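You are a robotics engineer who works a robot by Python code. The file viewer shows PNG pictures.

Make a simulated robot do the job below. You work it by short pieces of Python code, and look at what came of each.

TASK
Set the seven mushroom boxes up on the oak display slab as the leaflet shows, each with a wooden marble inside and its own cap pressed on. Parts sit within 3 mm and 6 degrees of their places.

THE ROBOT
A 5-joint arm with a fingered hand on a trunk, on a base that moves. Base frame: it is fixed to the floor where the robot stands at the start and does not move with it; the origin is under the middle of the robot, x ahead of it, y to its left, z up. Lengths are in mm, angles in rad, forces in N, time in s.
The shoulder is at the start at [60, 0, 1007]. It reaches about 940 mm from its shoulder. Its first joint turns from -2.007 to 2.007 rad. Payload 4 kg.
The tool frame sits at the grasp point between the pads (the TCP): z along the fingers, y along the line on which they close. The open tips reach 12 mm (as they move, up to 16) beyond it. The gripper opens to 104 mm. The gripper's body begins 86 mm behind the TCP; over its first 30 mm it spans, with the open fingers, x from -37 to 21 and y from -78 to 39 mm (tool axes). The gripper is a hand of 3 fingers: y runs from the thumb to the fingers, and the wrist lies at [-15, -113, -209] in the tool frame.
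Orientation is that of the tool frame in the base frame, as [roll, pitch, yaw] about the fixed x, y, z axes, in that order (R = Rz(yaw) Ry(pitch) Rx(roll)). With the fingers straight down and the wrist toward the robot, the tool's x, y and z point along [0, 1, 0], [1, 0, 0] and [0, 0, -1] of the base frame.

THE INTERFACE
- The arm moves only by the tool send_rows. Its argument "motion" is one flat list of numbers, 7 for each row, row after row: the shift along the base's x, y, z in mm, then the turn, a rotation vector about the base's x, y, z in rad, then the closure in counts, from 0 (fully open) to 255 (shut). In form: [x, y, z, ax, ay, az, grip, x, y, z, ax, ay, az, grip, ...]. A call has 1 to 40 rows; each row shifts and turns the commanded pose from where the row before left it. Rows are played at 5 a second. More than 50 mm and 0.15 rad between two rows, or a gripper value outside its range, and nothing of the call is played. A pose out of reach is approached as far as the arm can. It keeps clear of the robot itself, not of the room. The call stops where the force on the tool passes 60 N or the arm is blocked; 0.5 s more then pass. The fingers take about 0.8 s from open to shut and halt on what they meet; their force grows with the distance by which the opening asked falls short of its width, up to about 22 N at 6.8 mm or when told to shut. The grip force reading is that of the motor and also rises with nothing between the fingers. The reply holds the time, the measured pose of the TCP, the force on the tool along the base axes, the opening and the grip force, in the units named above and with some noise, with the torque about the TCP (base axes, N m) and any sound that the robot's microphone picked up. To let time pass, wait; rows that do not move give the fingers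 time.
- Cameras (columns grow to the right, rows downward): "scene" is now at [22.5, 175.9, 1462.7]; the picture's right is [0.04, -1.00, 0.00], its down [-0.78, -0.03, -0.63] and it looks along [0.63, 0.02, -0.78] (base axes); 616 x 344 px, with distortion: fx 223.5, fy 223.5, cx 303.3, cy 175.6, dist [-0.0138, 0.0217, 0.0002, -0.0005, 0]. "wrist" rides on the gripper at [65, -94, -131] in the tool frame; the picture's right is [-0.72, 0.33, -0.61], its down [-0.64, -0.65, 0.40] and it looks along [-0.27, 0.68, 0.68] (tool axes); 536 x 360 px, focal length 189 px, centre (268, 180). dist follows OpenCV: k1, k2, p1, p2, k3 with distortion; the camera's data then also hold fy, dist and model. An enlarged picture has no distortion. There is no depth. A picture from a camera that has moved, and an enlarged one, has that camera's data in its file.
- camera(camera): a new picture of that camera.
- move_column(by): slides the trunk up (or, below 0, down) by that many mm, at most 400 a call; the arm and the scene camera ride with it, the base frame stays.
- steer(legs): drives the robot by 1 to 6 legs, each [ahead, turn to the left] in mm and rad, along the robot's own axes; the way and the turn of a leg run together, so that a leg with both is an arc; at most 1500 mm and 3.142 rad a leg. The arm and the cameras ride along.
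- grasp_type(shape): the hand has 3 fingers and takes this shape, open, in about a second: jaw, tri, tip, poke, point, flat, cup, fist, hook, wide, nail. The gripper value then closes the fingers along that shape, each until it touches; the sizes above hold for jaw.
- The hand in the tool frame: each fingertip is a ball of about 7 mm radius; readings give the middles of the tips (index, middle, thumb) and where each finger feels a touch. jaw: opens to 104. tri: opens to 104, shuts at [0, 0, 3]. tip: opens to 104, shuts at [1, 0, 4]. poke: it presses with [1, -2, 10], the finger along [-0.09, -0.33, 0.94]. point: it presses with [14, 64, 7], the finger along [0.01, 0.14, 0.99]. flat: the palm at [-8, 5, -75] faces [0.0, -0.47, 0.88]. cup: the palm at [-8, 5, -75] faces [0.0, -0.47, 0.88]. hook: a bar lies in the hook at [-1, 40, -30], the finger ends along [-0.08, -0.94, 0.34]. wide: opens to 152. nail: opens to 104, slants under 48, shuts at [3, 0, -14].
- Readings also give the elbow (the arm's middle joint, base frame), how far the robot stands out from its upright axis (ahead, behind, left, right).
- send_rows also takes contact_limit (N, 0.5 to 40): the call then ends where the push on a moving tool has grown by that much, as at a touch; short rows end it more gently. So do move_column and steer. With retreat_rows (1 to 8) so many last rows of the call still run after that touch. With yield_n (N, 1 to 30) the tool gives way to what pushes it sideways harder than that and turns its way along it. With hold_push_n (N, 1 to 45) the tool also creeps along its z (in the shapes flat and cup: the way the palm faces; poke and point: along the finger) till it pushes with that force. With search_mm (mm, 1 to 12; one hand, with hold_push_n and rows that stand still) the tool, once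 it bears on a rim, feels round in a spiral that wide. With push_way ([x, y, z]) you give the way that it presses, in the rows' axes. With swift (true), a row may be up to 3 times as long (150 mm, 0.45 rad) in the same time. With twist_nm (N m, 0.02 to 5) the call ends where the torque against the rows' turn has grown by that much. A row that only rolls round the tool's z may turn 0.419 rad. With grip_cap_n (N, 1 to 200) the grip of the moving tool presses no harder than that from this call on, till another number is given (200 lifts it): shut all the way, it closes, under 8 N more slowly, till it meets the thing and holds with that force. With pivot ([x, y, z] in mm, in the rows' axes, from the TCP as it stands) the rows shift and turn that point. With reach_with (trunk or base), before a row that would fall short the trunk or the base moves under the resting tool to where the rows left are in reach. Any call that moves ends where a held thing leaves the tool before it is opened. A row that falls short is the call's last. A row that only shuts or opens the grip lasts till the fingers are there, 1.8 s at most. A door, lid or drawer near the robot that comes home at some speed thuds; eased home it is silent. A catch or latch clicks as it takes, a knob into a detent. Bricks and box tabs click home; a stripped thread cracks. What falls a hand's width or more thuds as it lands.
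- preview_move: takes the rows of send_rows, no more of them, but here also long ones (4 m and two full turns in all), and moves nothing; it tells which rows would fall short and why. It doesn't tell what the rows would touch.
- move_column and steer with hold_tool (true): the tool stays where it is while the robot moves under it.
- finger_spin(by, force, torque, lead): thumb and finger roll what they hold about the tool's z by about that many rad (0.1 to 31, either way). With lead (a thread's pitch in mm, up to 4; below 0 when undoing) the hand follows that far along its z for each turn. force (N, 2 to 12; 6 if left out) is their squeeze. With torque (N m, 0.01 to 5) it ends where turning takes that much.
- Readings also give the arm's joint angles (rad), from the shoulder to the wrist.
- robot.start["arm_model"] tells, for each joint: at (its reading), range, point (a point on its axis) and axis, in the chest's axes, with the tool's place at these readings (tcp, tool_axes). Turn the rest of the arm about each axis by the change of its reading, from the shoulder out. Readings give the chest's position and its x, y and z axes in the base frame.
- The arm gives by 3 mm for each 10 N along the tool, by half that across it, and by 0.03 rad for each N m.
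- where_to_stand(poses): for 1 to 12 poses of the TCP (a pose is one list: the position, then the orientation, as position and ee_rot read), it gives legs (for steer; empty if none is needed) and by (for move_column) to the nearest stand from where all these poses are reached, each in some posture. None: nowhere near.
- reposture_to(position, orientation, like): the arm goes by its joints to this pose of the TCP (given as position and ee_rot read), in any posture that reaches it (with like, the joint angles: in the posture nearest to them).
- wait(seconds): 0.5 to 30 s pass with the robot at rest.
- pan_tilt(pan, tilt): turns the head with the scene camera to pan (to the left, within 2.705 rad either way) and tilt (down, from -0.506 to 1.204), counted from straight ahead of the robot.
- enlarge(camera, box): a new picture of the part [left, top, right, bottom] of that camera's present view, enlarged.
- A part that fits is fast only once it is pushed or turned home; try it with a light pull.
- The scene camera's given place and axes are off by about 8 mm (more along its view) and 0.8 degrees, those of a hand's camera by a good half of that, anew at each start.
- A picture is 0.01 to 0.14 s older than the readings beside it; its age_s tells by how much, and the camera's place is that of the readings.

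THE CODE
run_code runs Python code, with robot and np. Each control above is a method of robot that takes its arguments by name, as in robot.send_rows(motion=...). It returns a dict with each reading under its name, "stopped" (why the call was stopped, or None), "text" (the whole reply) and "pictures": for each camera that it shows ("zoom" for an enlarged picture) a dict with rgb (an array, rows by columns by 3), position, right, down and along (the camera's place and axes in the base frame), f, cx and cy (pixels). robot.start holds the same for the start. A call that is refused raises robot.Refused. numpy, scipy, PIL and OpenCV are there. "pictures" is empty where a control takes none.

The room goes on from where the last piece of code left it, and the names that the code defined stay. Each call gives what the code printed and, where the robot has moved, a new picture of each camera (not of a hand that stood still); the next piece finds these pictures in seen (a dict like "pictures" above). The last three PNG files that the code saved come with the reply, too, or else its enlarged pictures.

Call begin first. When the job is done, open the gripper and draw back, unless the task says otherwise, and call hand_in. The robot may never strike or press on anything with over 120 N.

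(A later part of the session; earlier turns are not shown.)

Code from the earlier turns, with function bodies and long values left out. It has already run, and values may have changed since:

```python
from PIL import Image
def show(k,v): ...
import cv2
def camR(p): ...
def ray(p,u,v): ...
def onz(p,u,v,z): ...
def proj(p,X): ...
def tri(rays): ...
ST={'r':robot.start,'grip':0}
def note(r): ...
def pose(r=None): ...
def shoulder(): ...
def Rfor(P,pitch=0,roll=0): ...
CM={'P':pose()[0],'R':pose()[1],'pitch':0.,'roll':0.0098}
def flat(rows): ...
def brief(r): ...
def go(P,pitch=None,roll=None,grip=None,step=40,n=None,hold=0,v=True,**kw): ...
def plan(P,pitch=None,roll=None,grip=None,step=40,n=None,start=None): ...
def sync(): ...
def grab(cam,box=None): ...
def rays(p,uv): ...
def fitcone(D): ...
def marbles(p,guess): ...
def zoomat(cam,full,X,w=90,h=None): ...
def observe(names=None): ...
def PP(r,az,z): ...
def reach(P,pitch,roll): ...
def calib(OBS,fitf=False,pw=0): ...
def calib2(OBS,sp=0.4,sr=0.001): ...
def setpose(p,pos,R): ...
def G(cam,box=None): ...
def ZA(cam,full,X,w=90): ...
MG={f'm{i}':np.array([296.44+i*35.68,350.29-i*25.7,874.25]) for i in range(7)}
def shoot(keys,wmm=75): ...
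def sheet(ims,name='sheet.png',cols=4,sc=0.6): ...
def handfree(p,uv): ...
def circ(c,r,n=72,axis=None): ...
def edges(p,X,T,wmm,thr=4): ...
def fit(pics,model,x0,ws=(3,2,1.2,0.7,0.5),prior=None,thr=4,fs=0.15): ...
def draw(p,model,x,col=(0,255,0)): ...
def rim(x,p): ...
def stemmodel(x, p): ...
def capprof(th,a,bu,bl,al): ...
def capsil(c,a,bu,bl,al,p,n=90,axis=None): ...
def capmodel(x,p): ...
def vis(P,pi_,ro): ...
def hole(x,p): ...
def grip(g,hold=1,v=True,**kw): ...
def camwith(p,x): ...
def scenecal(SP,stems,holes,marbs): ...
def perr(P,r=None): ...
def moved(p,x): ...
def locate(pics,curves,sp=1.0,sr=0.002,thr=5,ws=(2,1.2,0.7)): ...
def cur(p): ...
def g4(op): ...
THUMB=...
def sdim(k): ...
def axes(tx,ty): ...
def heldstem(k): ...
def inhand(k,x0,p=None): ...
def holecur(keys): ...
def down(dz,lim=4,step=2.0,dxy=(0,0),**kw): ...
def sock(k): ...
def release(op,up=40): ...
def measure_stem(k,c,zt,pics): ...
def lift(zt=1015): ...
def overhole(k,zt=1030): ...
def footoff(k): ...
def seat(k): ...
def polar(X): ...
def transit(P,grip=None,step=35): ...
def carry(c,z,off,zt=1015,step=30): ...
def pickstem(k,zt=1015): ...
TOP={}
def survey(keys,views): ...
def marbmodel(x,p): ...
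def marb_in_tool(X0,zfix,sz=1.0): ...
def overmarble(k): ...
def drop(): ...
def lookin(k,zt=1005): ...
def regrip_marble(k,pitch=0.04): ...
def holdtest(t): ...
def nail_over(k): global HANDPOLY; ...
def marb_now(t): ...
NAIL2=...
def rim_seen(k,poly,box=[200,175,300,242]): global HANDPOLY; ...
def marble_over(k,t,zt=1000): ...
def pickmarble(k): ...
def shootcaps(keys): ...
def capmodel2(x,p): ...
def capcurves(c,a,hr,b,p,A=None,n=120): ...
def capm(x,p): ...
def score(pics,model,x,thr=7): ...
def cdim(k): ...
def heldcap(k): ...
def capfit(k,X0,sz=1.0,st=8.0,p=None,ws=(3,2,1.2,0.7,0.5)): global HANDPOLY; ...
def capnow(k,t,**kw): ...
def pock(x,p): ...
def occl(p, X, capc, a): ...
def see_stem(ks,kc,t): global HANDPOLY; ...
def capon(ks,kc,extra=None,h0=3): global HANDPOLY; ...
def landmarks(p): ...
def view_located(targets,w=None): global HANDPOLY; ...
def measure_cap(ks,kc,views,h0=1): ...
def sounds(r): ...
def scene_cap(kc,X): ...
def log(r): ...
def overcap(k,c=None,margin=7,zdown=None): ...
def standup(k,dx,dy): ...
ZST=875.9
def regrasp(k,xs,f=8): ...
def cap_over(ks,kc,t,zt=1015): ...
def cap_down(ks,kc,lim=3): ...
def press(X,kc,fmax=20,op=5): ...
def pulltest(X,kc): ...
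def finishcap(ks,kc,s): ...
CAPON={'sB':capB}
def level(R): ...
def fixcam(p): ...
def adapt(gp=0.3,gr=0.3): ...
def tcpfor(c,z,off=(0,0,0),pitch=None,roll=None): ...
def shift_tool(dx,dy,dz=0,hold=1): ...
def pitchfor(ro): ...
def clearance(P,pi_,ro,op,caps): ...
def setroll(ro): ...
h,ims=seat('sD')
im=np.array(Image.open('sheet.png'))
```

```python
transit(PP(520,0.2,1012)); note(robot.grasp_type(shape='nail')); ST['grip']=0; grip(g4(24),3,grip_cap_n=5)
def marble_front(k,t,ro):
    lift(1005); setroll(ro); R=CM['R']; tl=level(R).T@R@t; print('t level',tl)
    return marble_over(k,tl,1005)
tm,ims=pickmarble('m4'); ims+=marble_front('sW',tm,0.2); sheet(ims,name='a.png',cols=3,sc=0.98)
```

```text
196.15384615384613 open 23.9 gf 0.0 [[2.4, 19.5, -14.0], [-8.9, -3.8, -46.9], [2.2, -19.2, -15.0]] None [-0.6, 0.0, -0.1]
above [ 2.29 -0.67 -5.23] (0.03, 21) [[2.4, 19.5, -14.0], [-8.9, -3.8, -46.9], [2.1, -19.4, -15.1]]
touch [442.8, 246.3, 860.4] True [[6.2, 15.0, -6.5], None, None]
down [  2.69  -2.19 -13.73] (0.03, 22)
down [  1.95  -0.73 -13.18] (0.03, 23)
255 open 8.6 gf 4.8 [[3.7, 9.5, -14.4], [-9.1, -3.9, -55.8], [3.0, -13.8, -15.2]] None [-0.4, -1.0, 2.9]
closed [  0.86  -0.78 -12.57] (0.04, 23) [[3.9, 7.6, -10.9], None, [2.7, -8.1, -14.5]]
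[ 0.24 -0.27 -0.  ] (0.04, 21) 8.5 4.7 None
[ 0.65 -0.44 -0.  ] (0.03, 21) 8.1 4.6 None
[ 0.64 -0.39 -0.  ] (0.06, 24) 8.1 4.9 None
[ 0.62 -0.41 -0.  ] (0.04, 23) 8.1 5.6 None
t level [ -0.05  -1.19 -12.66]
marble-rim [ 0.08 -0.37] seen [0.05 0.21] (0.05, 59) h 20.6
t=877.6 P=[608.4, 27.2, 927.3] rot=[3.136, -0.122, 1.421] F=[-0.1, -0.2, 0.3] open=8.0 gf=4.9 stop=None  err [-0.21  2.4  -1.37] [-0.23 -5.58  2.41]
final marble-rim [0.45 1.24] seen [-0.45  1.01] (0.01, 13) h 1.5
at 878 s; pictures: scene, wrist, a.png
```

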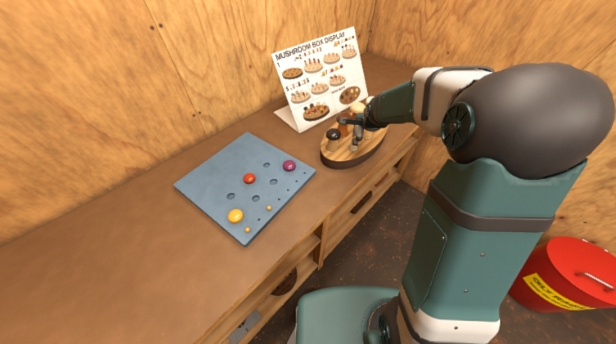

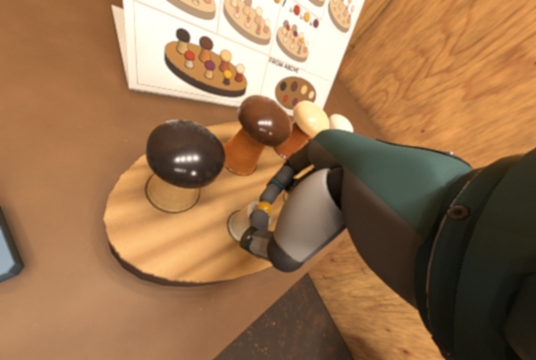

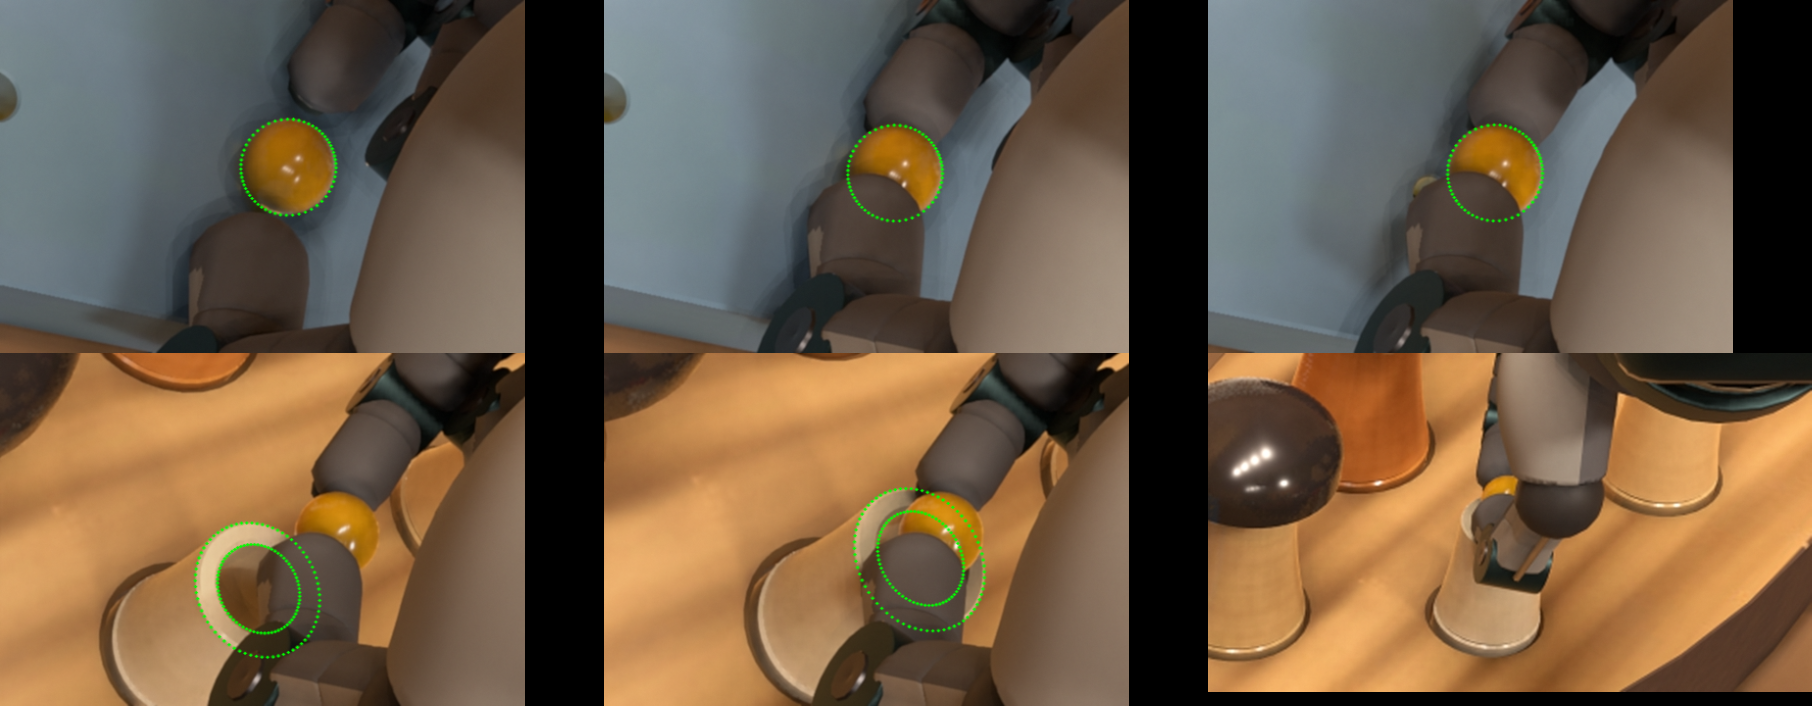

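```python
go(CM['P']+[-0.2,-0.8,0.5],n=1,hold=2)
drop(); lift(1005); setroll(0)
sheet([lookin('sW')],name='b.png',sc=1.2)
```

```text
t=878.3 P=[610.1, 25.0, 928.5] rot=[3.136, -0.12, 1.42] F=[-0.5, -0.2, -0.3] open=8.0 gf=4.8 stop=None  err [ 1.69  1.   -0.67] [-2.22 -5.28  2.87]
201.0576923076923 open 22.3 gf 0.0 [[2.0, 18.2, -12.4], [-9.0, -4.4, -46.8], [1.9, -19.8, -14.8]] None [-0.4, 0.2, 0.0]
[]
at 885 s; pictures: scene, wrist, b.png
```

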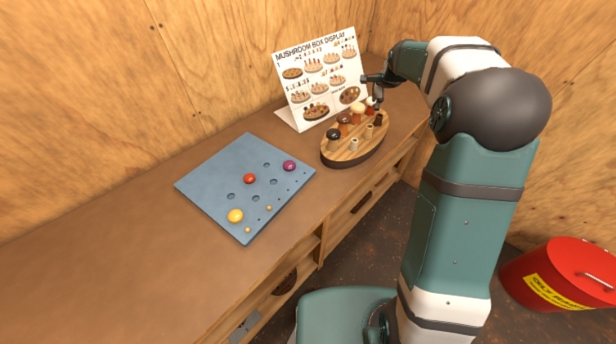

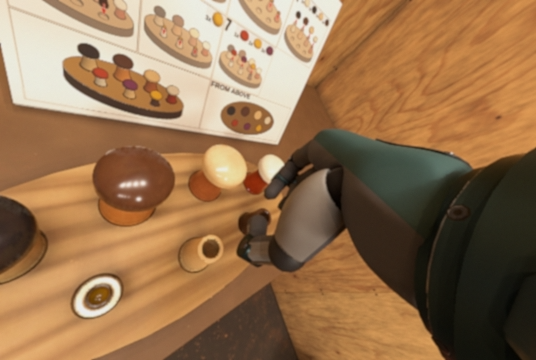

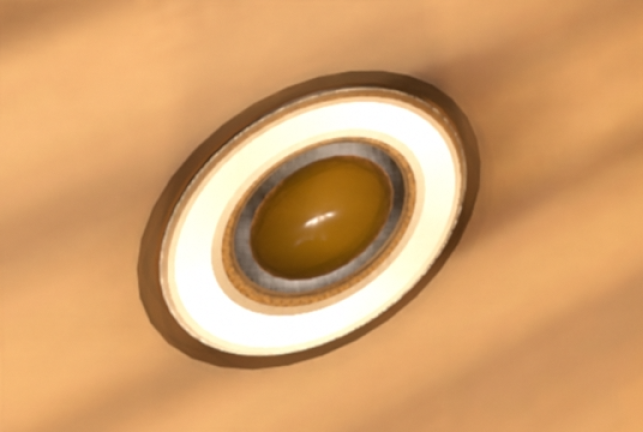

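```python
NOFF=np.array([3.0,-0.5,0])
tm,ims=pickmarble('m2'); ims+=marble_front('sT',tm,0.0); sheet(ims,name='a.png',cols=3,sc=0.98)
```

```text
above [ 3.25 -1.96 -7.23] (0.05, 25) [[1.8, 19.9, -12.9], [-9.0, -4.4, -46.8], [1.6, -20.1, -14.8]]
above [ 3.16 -0.43 -7.07] (0.05, 26) [[1.8, 19.9, -12.9], [-9.0, -4.4, -46.8], [1.6, -20.1, -14.8]]
touch [369.0, 298.0, 861.7] True [[6.5, 14.4, -6.6], None, None]
down [  2.49  -1.63 -13.61] (0.04, 24)
255 open 8.3 gf 5.0 [[2.7, 11.3, -12.9], [-9.0, -3.4, -56.7], [2.6, -13.8, -15.5]] None [1.0, -0.1, 1.7]
closed [  4.13  -0.98 -13.11] (0.06, 30) [[3.6, 6.0, -13.4], None, [3.8, -8.4, -14.0]]
[ 0.2  -0.31  0.  ] (0.04, 28) 8.2 5.3 None
[ 0.18 -0.32  0.  ] (0.04, 30) 8.2 4.8 None
[ 0.18 -0.3   0.  ] (0.05, 33) 8.2 5.1 None
[ 0.24 -0.35  0.  ] (0.04, 32) 8.2 5.2 None
t level [  4.36  -1.33 -13.11]
marble-rim [-0.05  0.19] seen [-0.04  0.53] (0.06, 68) h 20.0
t=914.1 P=[674.0, -37.4, 937.3] rot=[3.137, 0.0, 1.488] F=[0.0, -0.8, 0.0] open=8.9 gf=4.8 stop=None  err [0.33 1.48 0.93] [-0.39 -4.58  4.11]
final marble-rim [0.54 1.24] seen [0.2  0.25] (0.03, 31) h 2.6
at 914 s; pictures: scene, wrist, a.png
```

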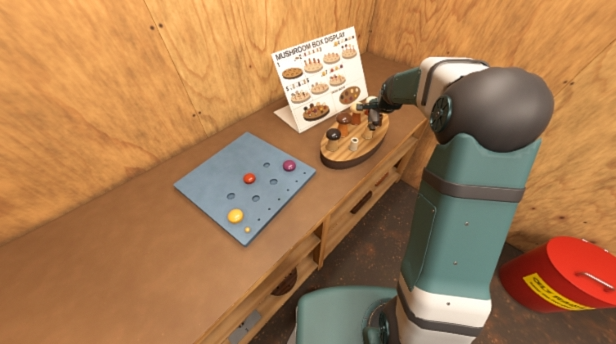

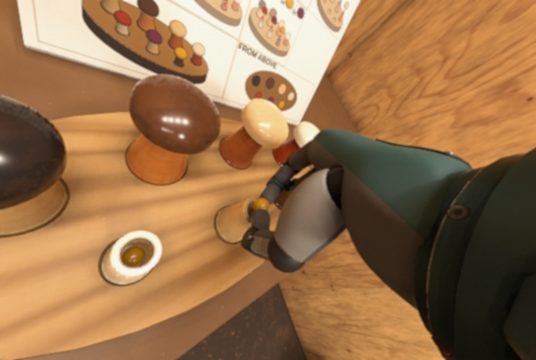

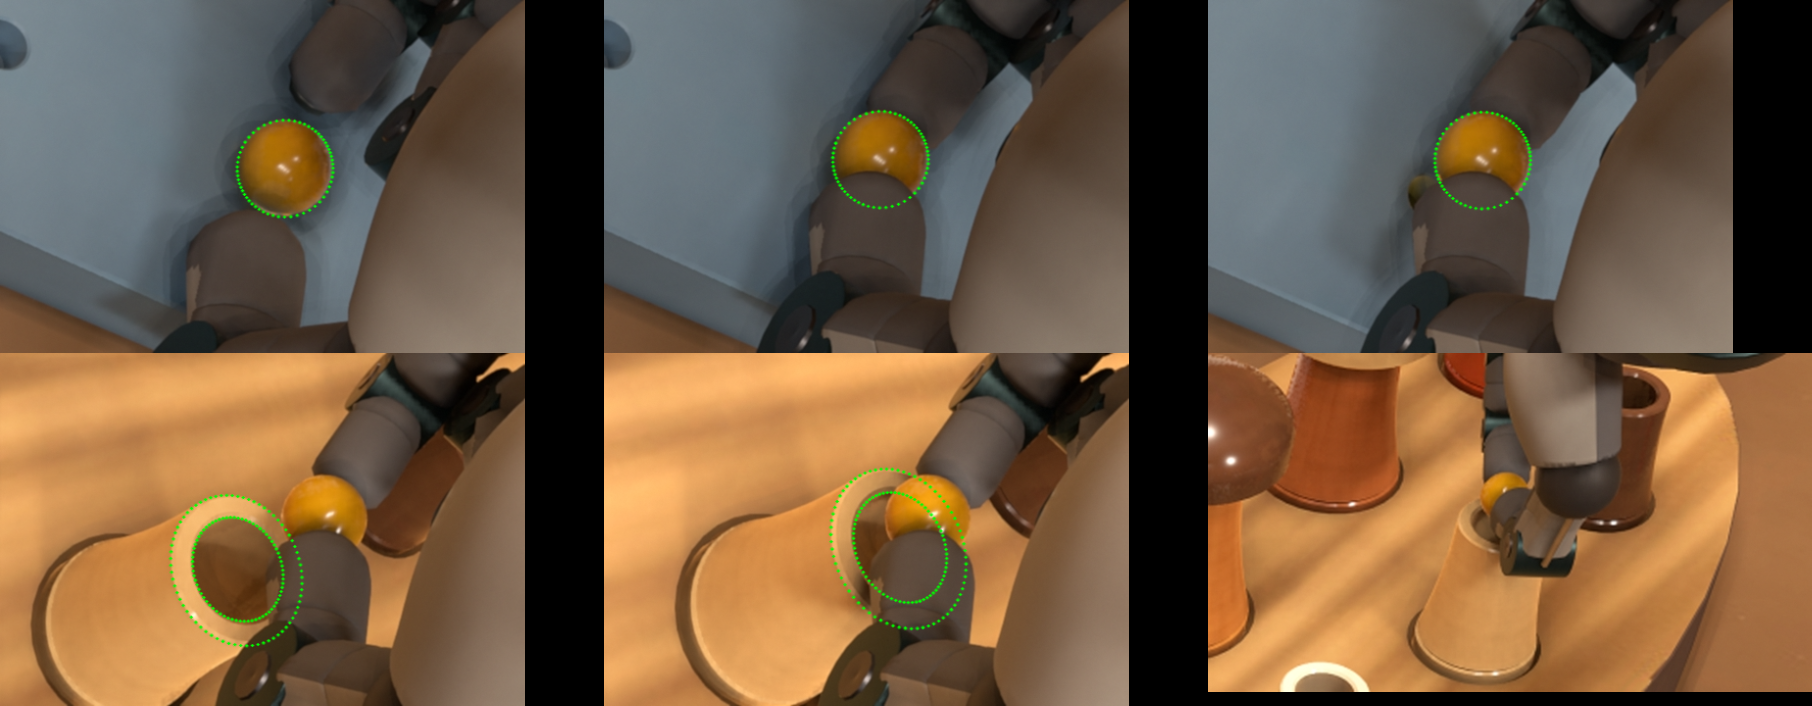

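```python
go(CM['P']+[-0.5,-1.8,-0.5],n=1,hold=2)
x,q,p,im=rim_seen('sT',NAIL2)
drop(); sheet([im,lookin('sT')],name='b.png',cols=2,sc=1.2)
```

```text
t=914.8 P=[673.8, -39.7, 935.4] rot=[3.137, -0.002, 1.481] F=[-0.4, 0.2, 0.2] open=8.8 gf=4.7 stop=None  err [ 0.63  0.98 -0.47] [ 1.58 -4.75  0.1 ]
201.0576923076923 open 22.8 gf 0.2 [[2.2, 19.8, -14.4], [-8.6, -3.6, -47.6], [1.7, -18.5, -14.4]] None [-0.2, 0.0, -0.5]
[]
at 920 s; pictures: scene, wrist, b.png
```

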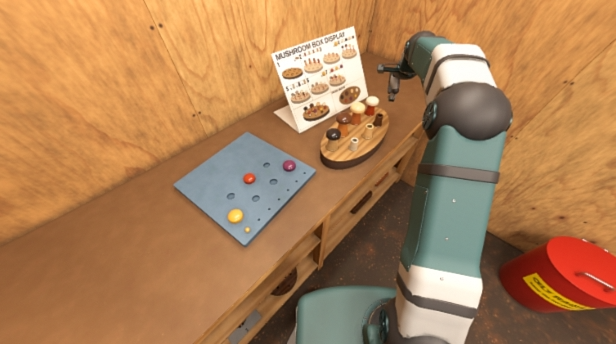

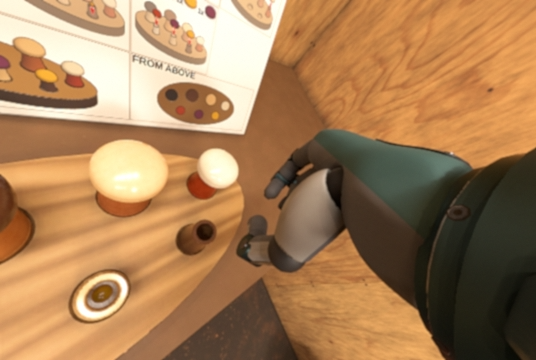

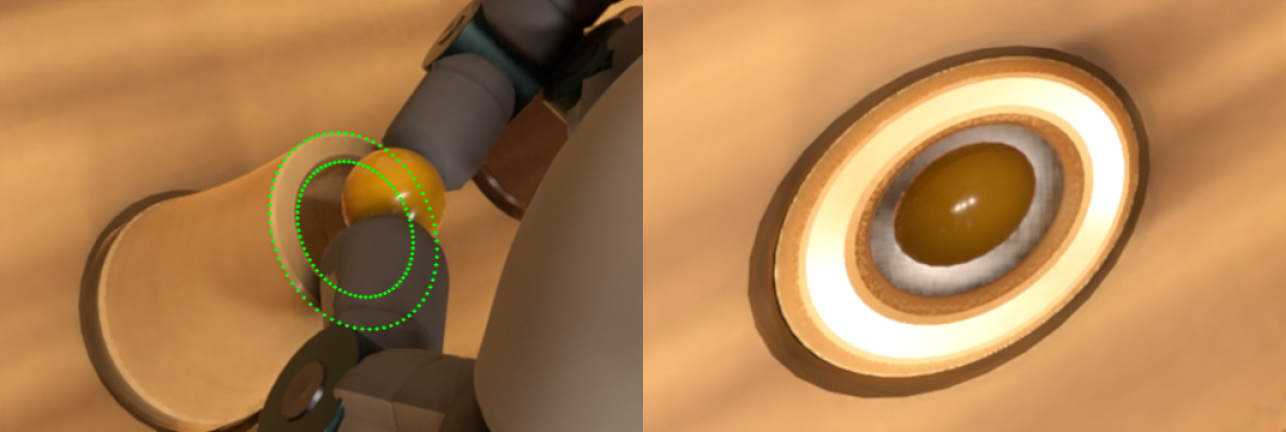

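```python
transit(PP(520,0.2,1005)); note(robot.grasp_type(shape='tri')); ST['grip']=0
XS={}
XS['cY'],ims=standup('cY',0,26)
go(CM['P']+[0,0,50],step=10,hold=1,v=False)
x,q,t,im=capfit('cY',np.r_[XS['cY'][:2],ZST],st=10); print(x[:3],x[3:]*57.3,q); XS['cY']=x
sheet(ims[1:]+[im],name='a.png',cols=2,sc=1.1)
```

```text
cap in tool [-0.97 -0.33 42.94] (0.02, 79) [0.57 1.5  0.01]
cap in tool [ 0.18 -1.79 15.67] (0.03, 48) [0.08 0.57 0.01]
cap in tool [ 0.37 -0.73 15.  ] (0.03, 54) [0.61 0.17 0.01]
touch [338.9, 393.6, 880.4] True [None, [-12.9, 31.2, 11.9], [4.2, -36.5, 11.0]]
down [ 0.2  -0.67 10.88] (0.03, 45)
255 open 36.9 gf 5.2 [[8.7, 25.3, 4.5], [-9.1, 24.4, 4.0], [-0.1, -27.2, 2.9]] None [-0.1, 0.3, 0.1]
[[8.7, 22.2, 7.2], [-6.5, 19.8, 4.0], [0.4, -22.2, 3.3]]
closed [ 0.3  0.4 11. ] (0.02, 51)
lifted [ 0.09  0.06 11.  ] (0.03, 53) 36.4 [339.4, 392.8, 892.1] None
stood at [354.6, 414.4, 884.8] plug 4.4 36.4 True
133.13942307692307 open 49.3 gf 0.2 [[9.3, 32.4, 3.4], [-9.1, 32.4, 3.6], [0.4, -32.4, 3.4]] None [0.1, 0.0, 0.2]
standing [353.97 414.04 874.86] [ 0.69 -1.05] (0.02, 50)
[353.91 413.96 875.9 ] [ 0.12 -0.67] (0.02, 81)
at 941 s; pictures: scene, wrist, a.png
```

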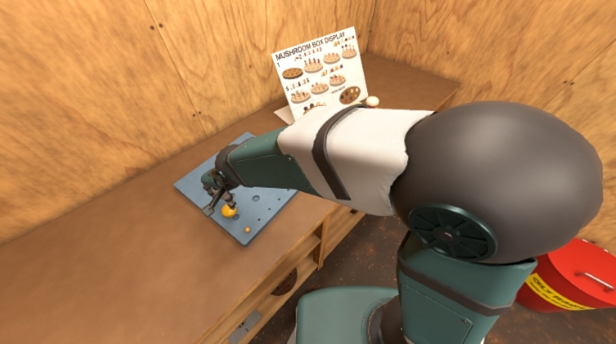

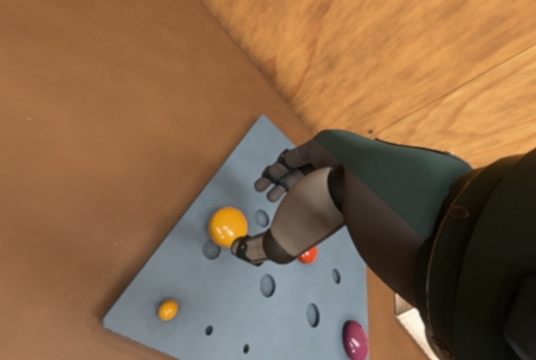

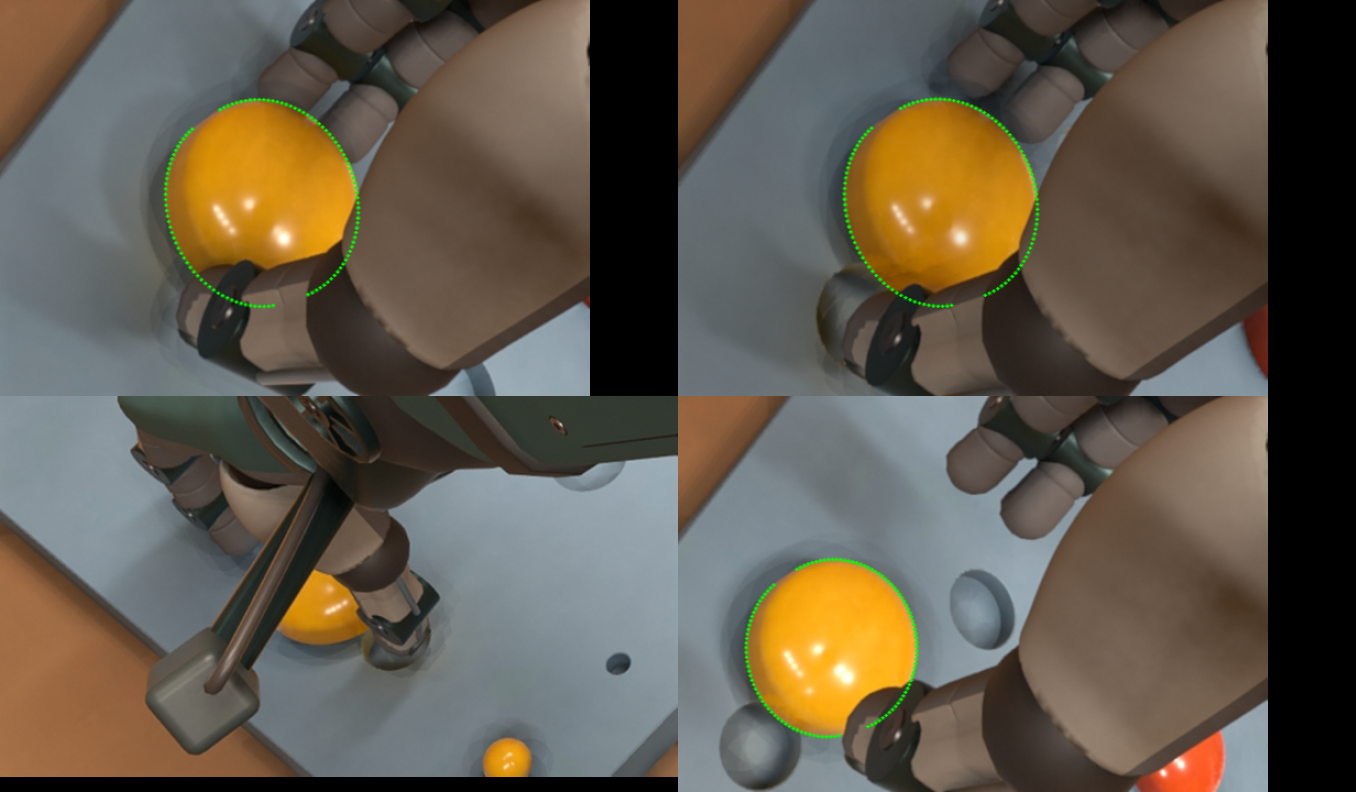

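```python
lift(975); note(robot.grasp_type(shape='nail')); ST['grip']=0; grip(g4(24),3,grip_cap_n=5)
def pickmarble(k):
    M=MG[k]; transit(tcpfor(M,CM['P'][2],NOFF),grip=g4(24))
    im=nail_over(k)
    for attempt in range(3):
        r=down(10,lim=2.5,step=1.2,v=False); print('touch',r['position'],r['stopped'] is not None,r.get('touch'))
        assert r['position'][2]<863.5
        for i in range(4):
            x,q,t,im=marb_in_tool(M,M[2]); print('down',t,q); e=t[:2]-NOFF[:2]
            if abs(e[0])<0.8 and abs(e[1])<1.5: break
            shift_tool(0,0,2); shift_tool(*(0.7*e)); r=down(6,lim=2.5,step=1.2,v=False)
        assert abs(e[0])<1.4 and abs(e[1])<2
        r=grip(255,5,grip_cap_n=5)
        x,q,t,im1=marb_in_tool(M,M[2]); print('closed',t,q,r['fingertips'],r.get('touch'))
        if abs(t[0]-3.0)<0.9 or attempt==2: break
        grip(g4(24),2); shift_tool(0,0,2); shift_tool(0.6*(t[0]-3.0),0)
    for dz in (6,-2,4,4):
        r=go(CM['P']+[0,0,dz],step=3,hold=4,v=False); t2,q,im2=marb_now(t); print(t2-t,q,r['opening'],r['grip_force'],r['stopped'])
        assert not r['stopped'] and r['opening']>6 and np.abs(t2-t).max()<1.2
    return t2,[im,im1,im2]
tm,ims=pickmarble('m0'); ims+=marble_front('sD',tm,0.25)
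T,Rt=G('wrist')['tool']; tl=level(CM['R']).T@CM['R']@tm; t2,q,im=marb_now(tl); print('marble now',t2,'expected',tl,q)
sheet(ims,name='b.png',cols=3,sc=0.98)
```

```text
196.15384615384613 open 24.3 gf 0.0 [[1.6, 19.2, -14.4], [-8.5, -3.8, -46.7], [2.7, -20.0, -15.1]] None [0.2, 0.9, 0.2]
above [ 1.68  0.19 -5.54] (0.05, 25) [[1.6, 19.2, -14.4], [-8.5, -3.8, -46.7], [2.0, -20.0, -15.1]]
above [ 2.25 -0.38 -5.46] (0.04, 31) [[1.6, 19.2, -14.4], [-8.5, -3.8, -46.7], [2.0, -20.0, -15.1]]
above [ 3.89 -0.98 -6.39] (0.05, 26) [[1.6, 19.2, -14.4], [-8.5, -3.8, -46.7], [2.0, -20.0, -15.1]]
touch [300.0, 349.5, 861.5] True [[6.0, 14.9, -6.0], None, None]
down [  4.24  -2.38 -13.43] (0.04, 29)
down [  3.05  -0.73 -13.12] (0.06, 29)
255 open 9.8 gf 4.8 [[2.7, 11.6, -14.0], [-8.6, -4.3, -50.9], [3.0, -14.2, -14.8]] None [-0.2, 0.7, 1.5]
closed [  3.    -1.02 -13.29] (0.02, 26) [[2.7, 11.6, -14.0], [-8.6, -4.3, -50.9], [3.0, -14.2, -14.8]] [[3.9, 6.9, -12.4], None, [3.5, -8.9, -13.6]]
[ 0.37 -0.39  0.  ] (0.03, 31) 9.0 5.2 None
[ 0.35 -0.41  0.  ] (0.03, 30) 9.0 5.0 None
[ 0.06 -0.47  0.  ] (0.03, 26) 9.2 5.5 None
[-0.03 -0.25  0.  ] (0.04, 29) 10.1 4.7 None
t level [  0.92  -1.26 -13.59]
marble-rim [-0.09  0.36] seen [-0.21  0.17] (0.03, 40) h 21.2
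t=977.4 P=[747.8, -87.7, 931.9] rot=[3.139, -0.15, 1.214] F=[-0.4, 0.0, -0.1] open=8.8 gf=5.1 stop=None  err [ 2.21 -1.47  0.31] [-3.21 -1.54 -0.15]
final marble-rim [ 1.28 -0.7 ] seen [0.76 0.17] (0.04, 20) h 2.3
marble now [  1.93  -1.38 -13.59] expected [  0.92  -1.26 -13.59] (0.03, 32)
at 977 s; pictures: scene, wrist, b.png
```

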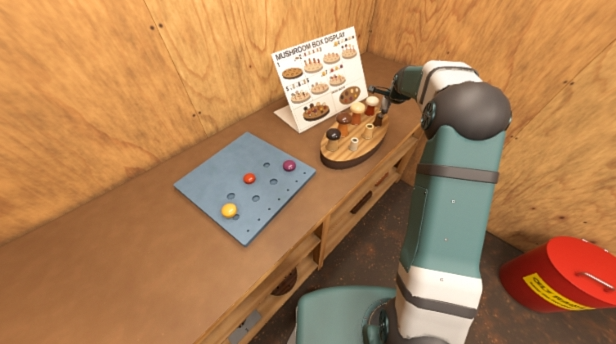

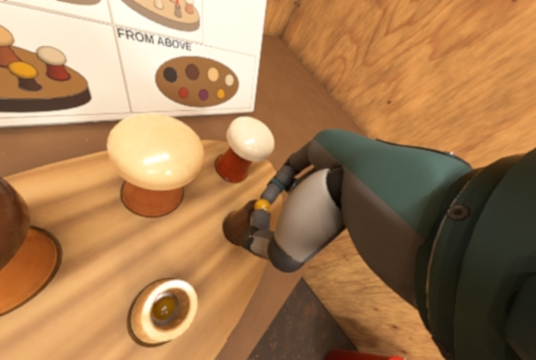

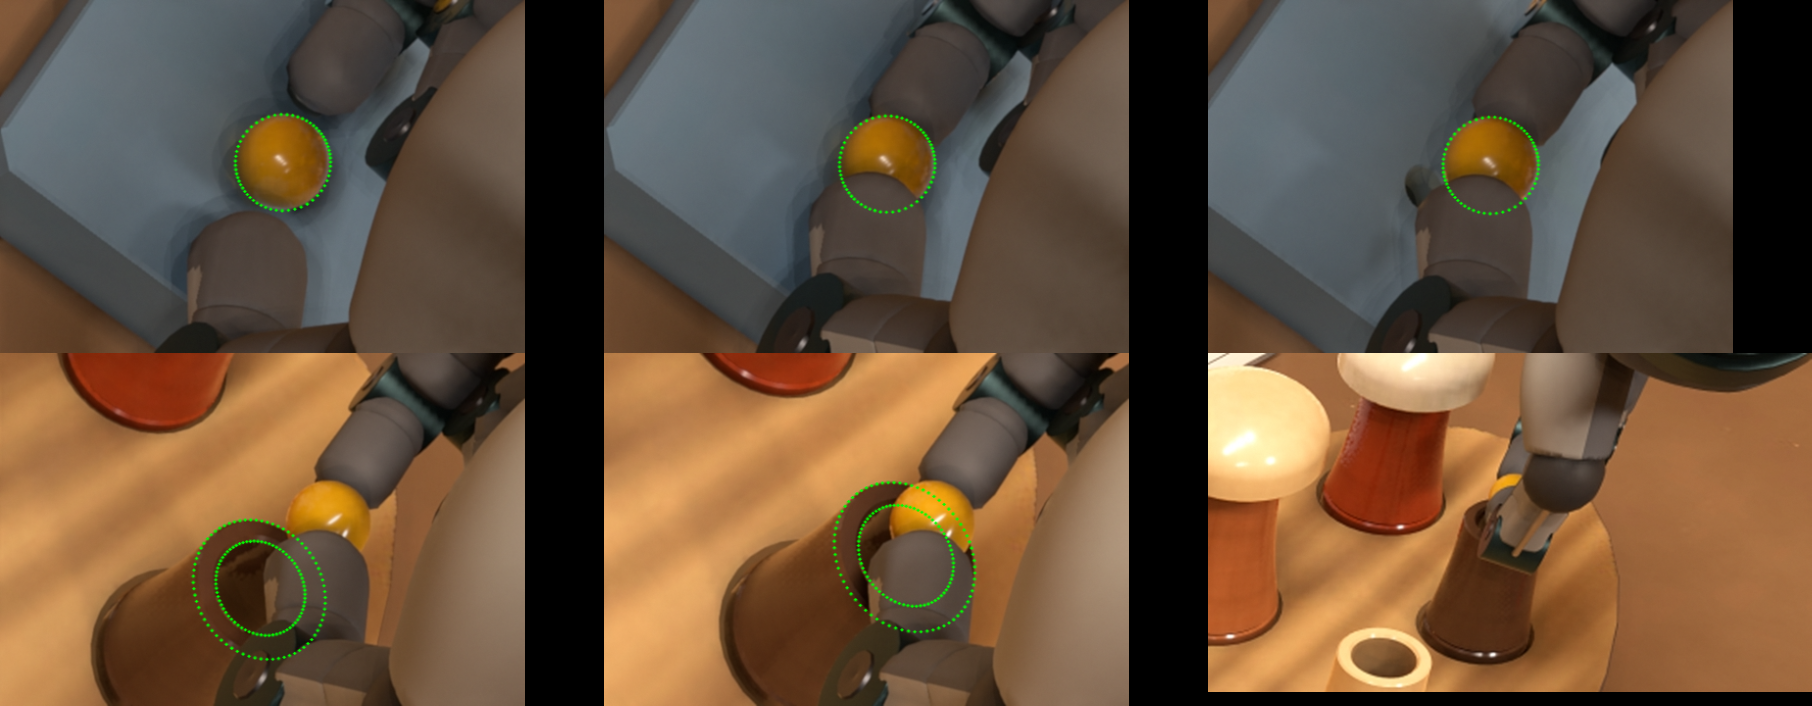

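```python
go(CM['P']+[-1.3,-0.2,0],n=1,hold=2)
x,q,p,im=rim_seen('sD',NAIL2)
drop(); lift(1005); setroll(0); sheet([im,lookin('sD')],name='a.png',cols=2,sc=1.2)
```

```text
t=978.1 P=[745.4, -86.2, 932.2] rot=[3.139, -0.15, 1.214] F=[1.1, 0.2, -0.7] open=8.7 gf=4.7 stop=None  err [1.11 0.23 0.61] [-3.21 -1.54  0.44]
201.0576923076923 open 23.3 gf 0.1 [[2.1, 18.8, -14.6], [-9.6, -3.7, -47.4], [2.3, -18.2, -14.3]] None [0.8, 0.0, 1.3]
[]
at 984 s; pictures: scene, wrist, a.png
```

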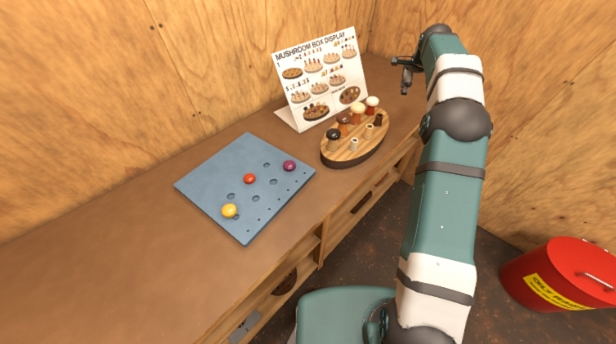

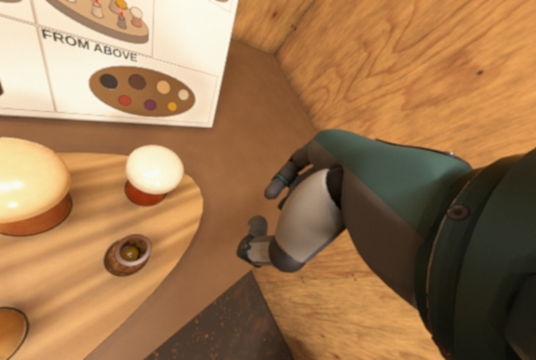

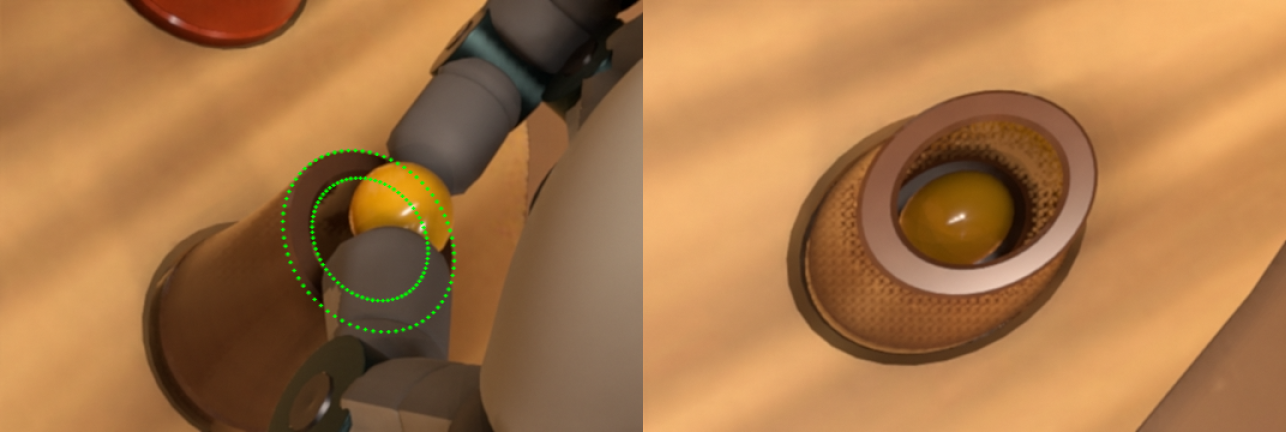

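```python
transit(PP(520,0.2,1005)); note(robot.grasp_type(shape='tri')); ST['grip']=0
HANDPOLY=THUMB
XS['cR'],ims=standup('cR',0,24)
def rolled_regrasp(k,ro,f=7):
    X=np.r_[XS[k][:2],ZST]; a=cdim(k)[0]
    lift(925); setroll(ro); go(tcpfor(X,925,(0,-1,0)),grip=g4(2*a+8),hold=2,v=False); adapt()
    go(tcpfor(X,908,(0,-1,0)),step=8,hold=2,v=False); adapt()
    x,q,t,im=capfit(k,X,st=100); e=t[:2]-[0,-1]; print('above',t,q)
    if np.abs(e).max()>1.2 and q[1]>25 and np.abs(e).max()<5: shift_tool(*(0.6*e),hold=1)
    r=go(np.r_[CM['P'][:2],886],step=6,hold=2,v=False,contact_limit=2.5); assert not r['stopped'],r['text']
    return regrasp(k,XS[k],f)
tcap,im2=rolled_regrasp('cR',0.15); sheet(ims[1:3]+im2,name='b.png',cols=2,sc=1.1)
```

```text
cap in tool [ 1.41 -0.11 42.07] (0.02, 67) [ 0.21 -0.48 -0.01]
cap in tool [ 0.49 -0.49 16.72] (0.03, 51) [0.31 0.21 0.  ]
touch [480.2, 379.1, 878.8] True None
down [-0.46 -0.65  9.76] (0.02, 44)
255 open 32.6 gf 5.2 [[8.8, 22.6, 4.0], [-8.8, 23.3, 3.9], [-0.1, -26.0, 2.4]] None [0.9, 1.5, 0.9]
[[8.1, 19.9, 7.0], [-6.7, 17.9, 3.8], [0.3, -20.1, 3.6]]
closed [-0.47 -0.53 10.19] (0.02, 57)
lifted [-0.5  -1.01 10.19] (0.02, 50) 32.2 [479.2, 378.4, 890.7] None
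stood at [498.4, 396.4, 887.0] plug 8.2 31.5 True
140.49519230769232 open 46.2 gf 0.1 [[10.1, 30.4, 3.5], [-9.5, 30.9, 3.5], [0.2, -31.8, 3.1]] None [-0.9, 0.2, 0.8]
standing [498.58 394.99 876.49] [ 0.35 -1.32] (0.03, 50)
above [-0.76 -2.   30.14] (0.03, 45)
standing cap in tool [ 0.26 -1.6   8.7 ] (0.05, 41)
touch [499.7, 396.6, 880.7] [None, [-12.6, 29.5, 11.8], None]
255 open 33.3 gf 6.4 [[8.9, 24.3, 4.4], [-8.9, 23.6, 4.0], [-0.3, -24.3, 3.1]] None [-0.2, 0.3, -0.4]
[500.3, 394.6, 881.7] [[7.3, 19.5, 2.6], [-6.9, 17.9, 3.1], [1.5, -19.5, 2.2]]
closed [0.49 0.93 5.81] (0.03, 40) [0.61 0.14]
[0.21 0.71 5.81] (0.02, 38) [ 0.27 -0.79] 33.3 7.3 None [[6.4, 19.1, 3.1], [-6.8, 17.8, 2.8], [0.6, -19.1, 2.2]]
[0.2  0.73 5.81] (0.02, 40) [ 0.3  -0.92] 33.3 7.2 None [[6.4, 18.5, 2.5], [-7.2, 17.4, 3.7], [1.1, -18.5, 2.2]]
[0.28 0.68 5.81] (0.02, 37) [ 0.7  -0.35] 33.3 7.4 None [[6.5, 19.5, 4.1], [-7.1, 17.8, 3.5], [1.1, -19.5, 2.4]]
[0.32 0.81 5.81] (0.02, 42) [ 0.57 -0.22] 33.4 7.2 None [[7.2, 19.5, 2.9], [-7.4, 17.6, 2.9], [1.2, -18.5, 1.4]]
at 1017 s; pictures: scene, wrist, b.png
```

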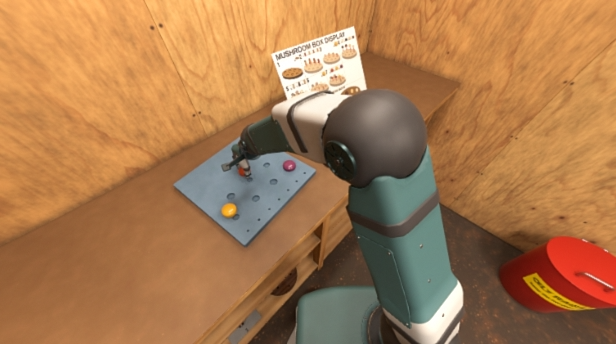

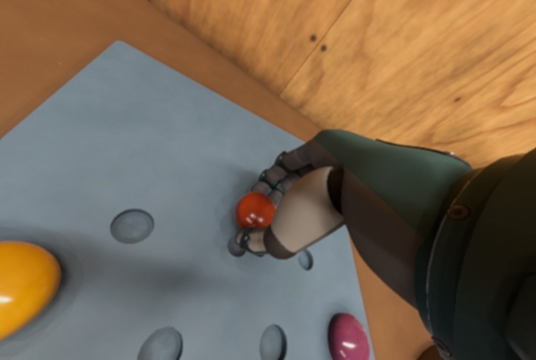

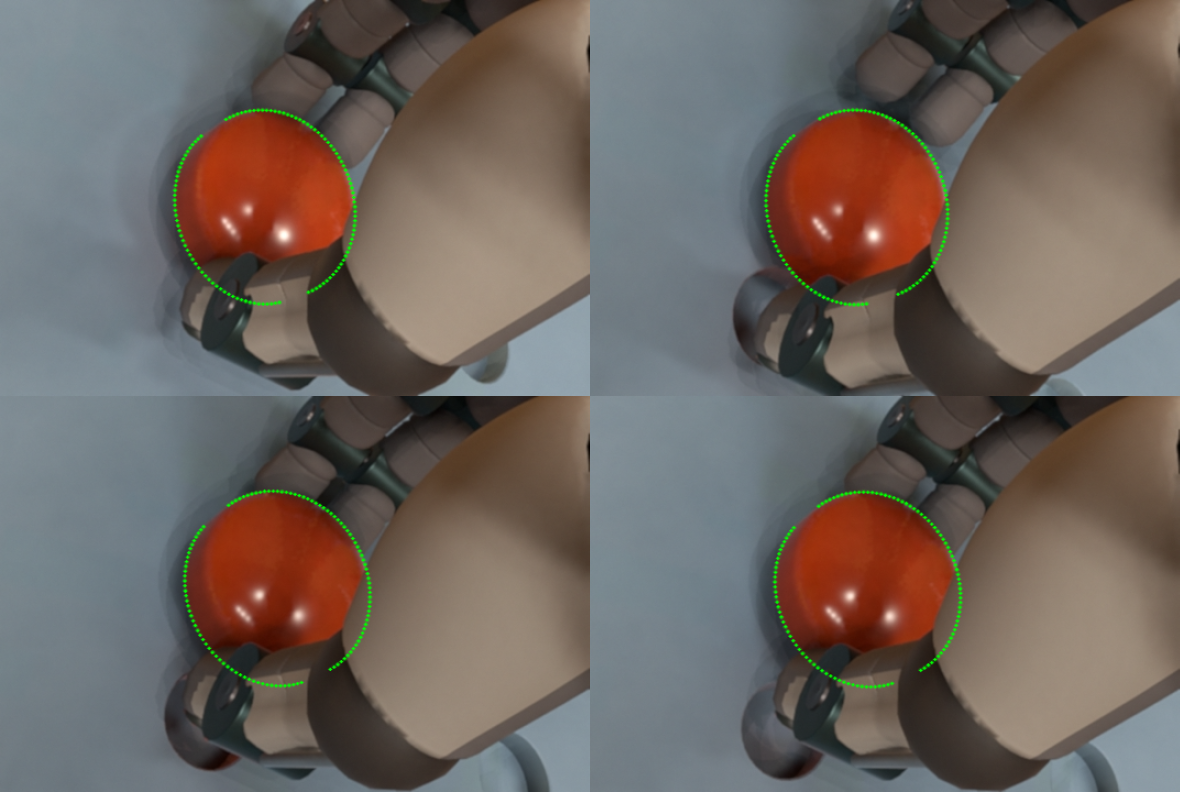

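```python
ims=cap_over('sW','cR',tcap); sheet(ims,name='a.png',cols=3,sc=0.95)
```

```text
h 40.7 tilt [0.53 0.78] t [0.22 0.84 5.81] (0.02, 44) rim-TOP [-0.05 -0.08] (0.07, 47) rim-base [-0.19 -0.53] (survey [-0.3  -0.53] ) (0.02, 70) 33.3
h 10.9 off [0.69 0.05] base [0.   0.26] (0.01, 57) (0.04, 44) 33.7
at 1026 s; pictures: scene, wrist, a.png
```

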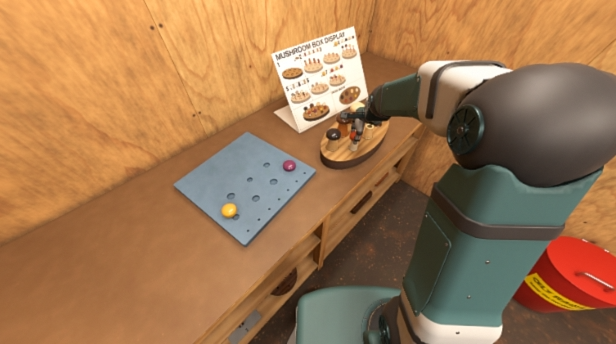

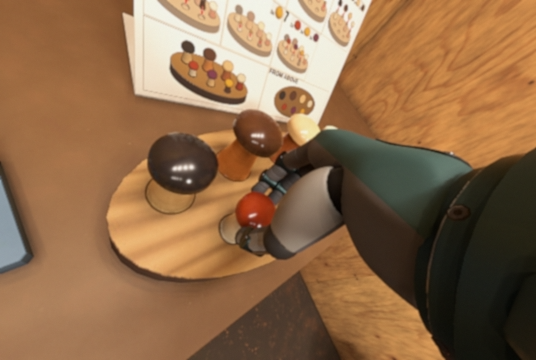

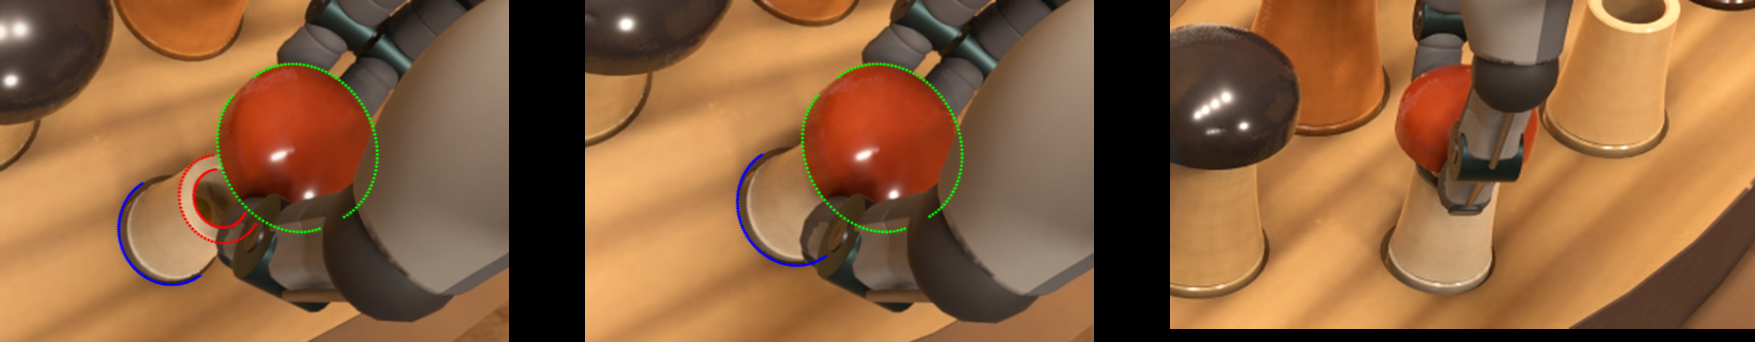

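```python
s,ims=cap_down('sW','cR'); sheet(ims,name='b.png',cols=2,sc=1.3)
```

```text
True ["stopped in row 12: the force on the tool changed by as much as was asked; the commanded pose now lies on the row's line, as far along as the tool got"]
h -0.1 t [-0.43  2.89  5.81] (0.03, 37) tilt [ 0.07 -0.8 ] F [-0.9, -0.1, 0.4] 32.6 [[7.4, 17.7, 2.5], [-6.8, 18.0, 2.7], [0.6, -17.7, 1.4]]
at 1030 s; pictures: scene, wrist, b.png
```

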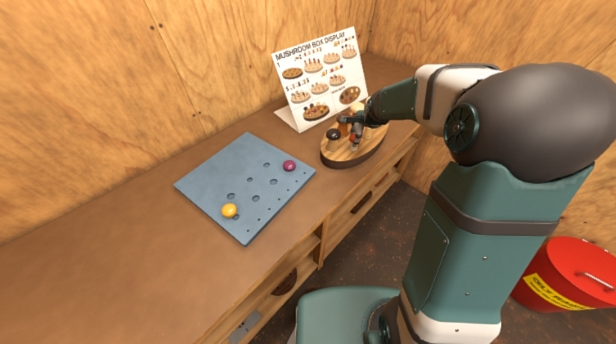

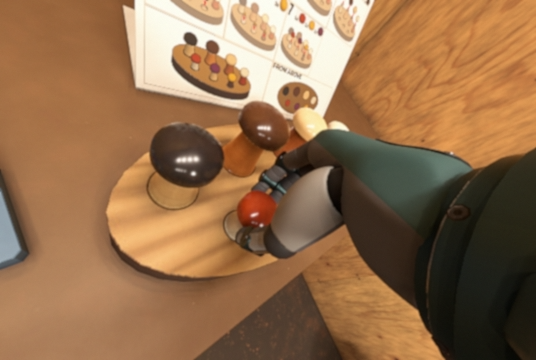

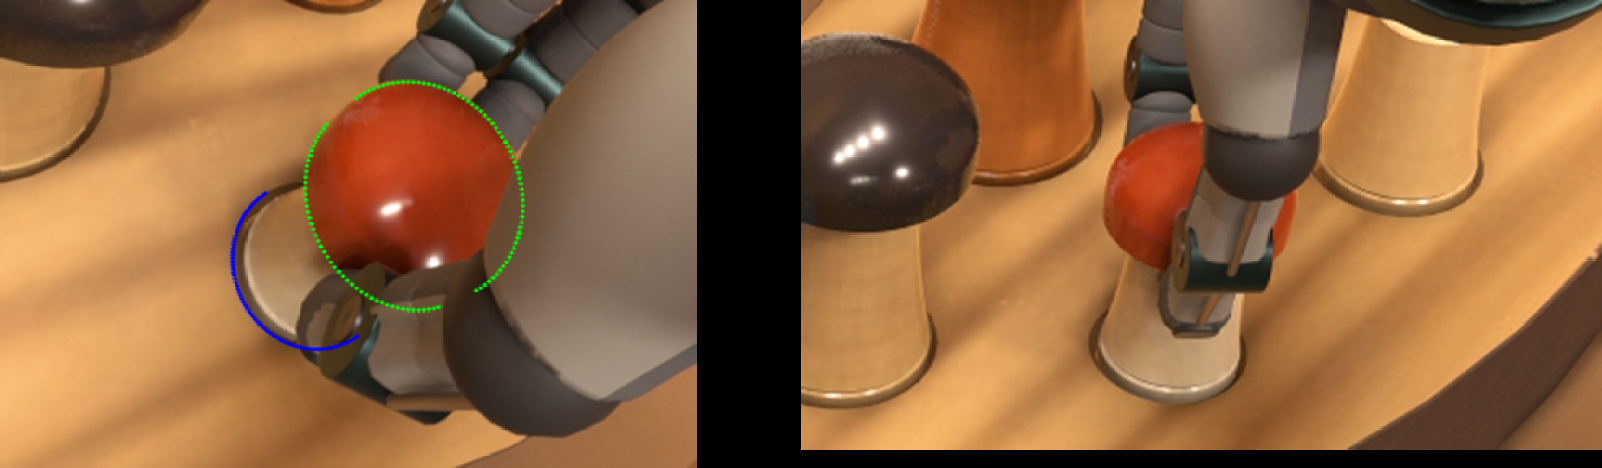

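```python
def finishcap(ks,kc,s,ro=0):
    a=cdim(kc)[0]; X=np.r_[TOP[ks][:2],TOP[ks][2]+1.1]
    grip(g4(2*a+7),2,v=False); go(CM['P']+[0,0,44],step=10,hold=2,v=False)
    x,q,t,im=capfit(kc,X,st=20); print('cap at',x[:3]-X,x[3:]*57.3,q)
    assert q[1]>25 and np.abs(x[:2]-X[:2]).max()<3
    X[:2]=0.65*X[:2]+0.35*x[:2]; CAPON[ks]=X
    grip(g4(5),2,v=False); setroll(0)
    im1=press(X,kc); lift(X[2]+42); setroll(ro); ims=pulltest(X,kc); lift(1005); setroll(0); return [im,im1]+ims
sheet(finishcap('sW','cR',s,0.2),name='a.png',cols=2,sc=1.1)
```

```text
cap at [-0.15  0.94  0.  ] [-0.09 -0.08] (0.02, 75)
pose err [-0.55  0.11  0.43]
touch at apex+ 9.7 [[5.1, 10.9, 12.2], [-4.3, 6.8, 11.3], None]
['9.9:4N', '10.9:5N', '10.8:10N', '10.8:13N', '10.4:16N', '9.2:20N', '9.3:20N', '9.3:26N'] [ 2.91 -1.2  26.03] [[5.1, 12.3, 11.7], [-5.0, 3.3, 9.9], [0.3, -11.0, 10.6]]
cap in tool [ 0.95 -1.19  6.25] (0.03, 46)
pulled 30.3 [-0.49, -0.17, -0.38] None
back at -0.2 True
at 1069 s; pictures: scene, wrist, a.png
```

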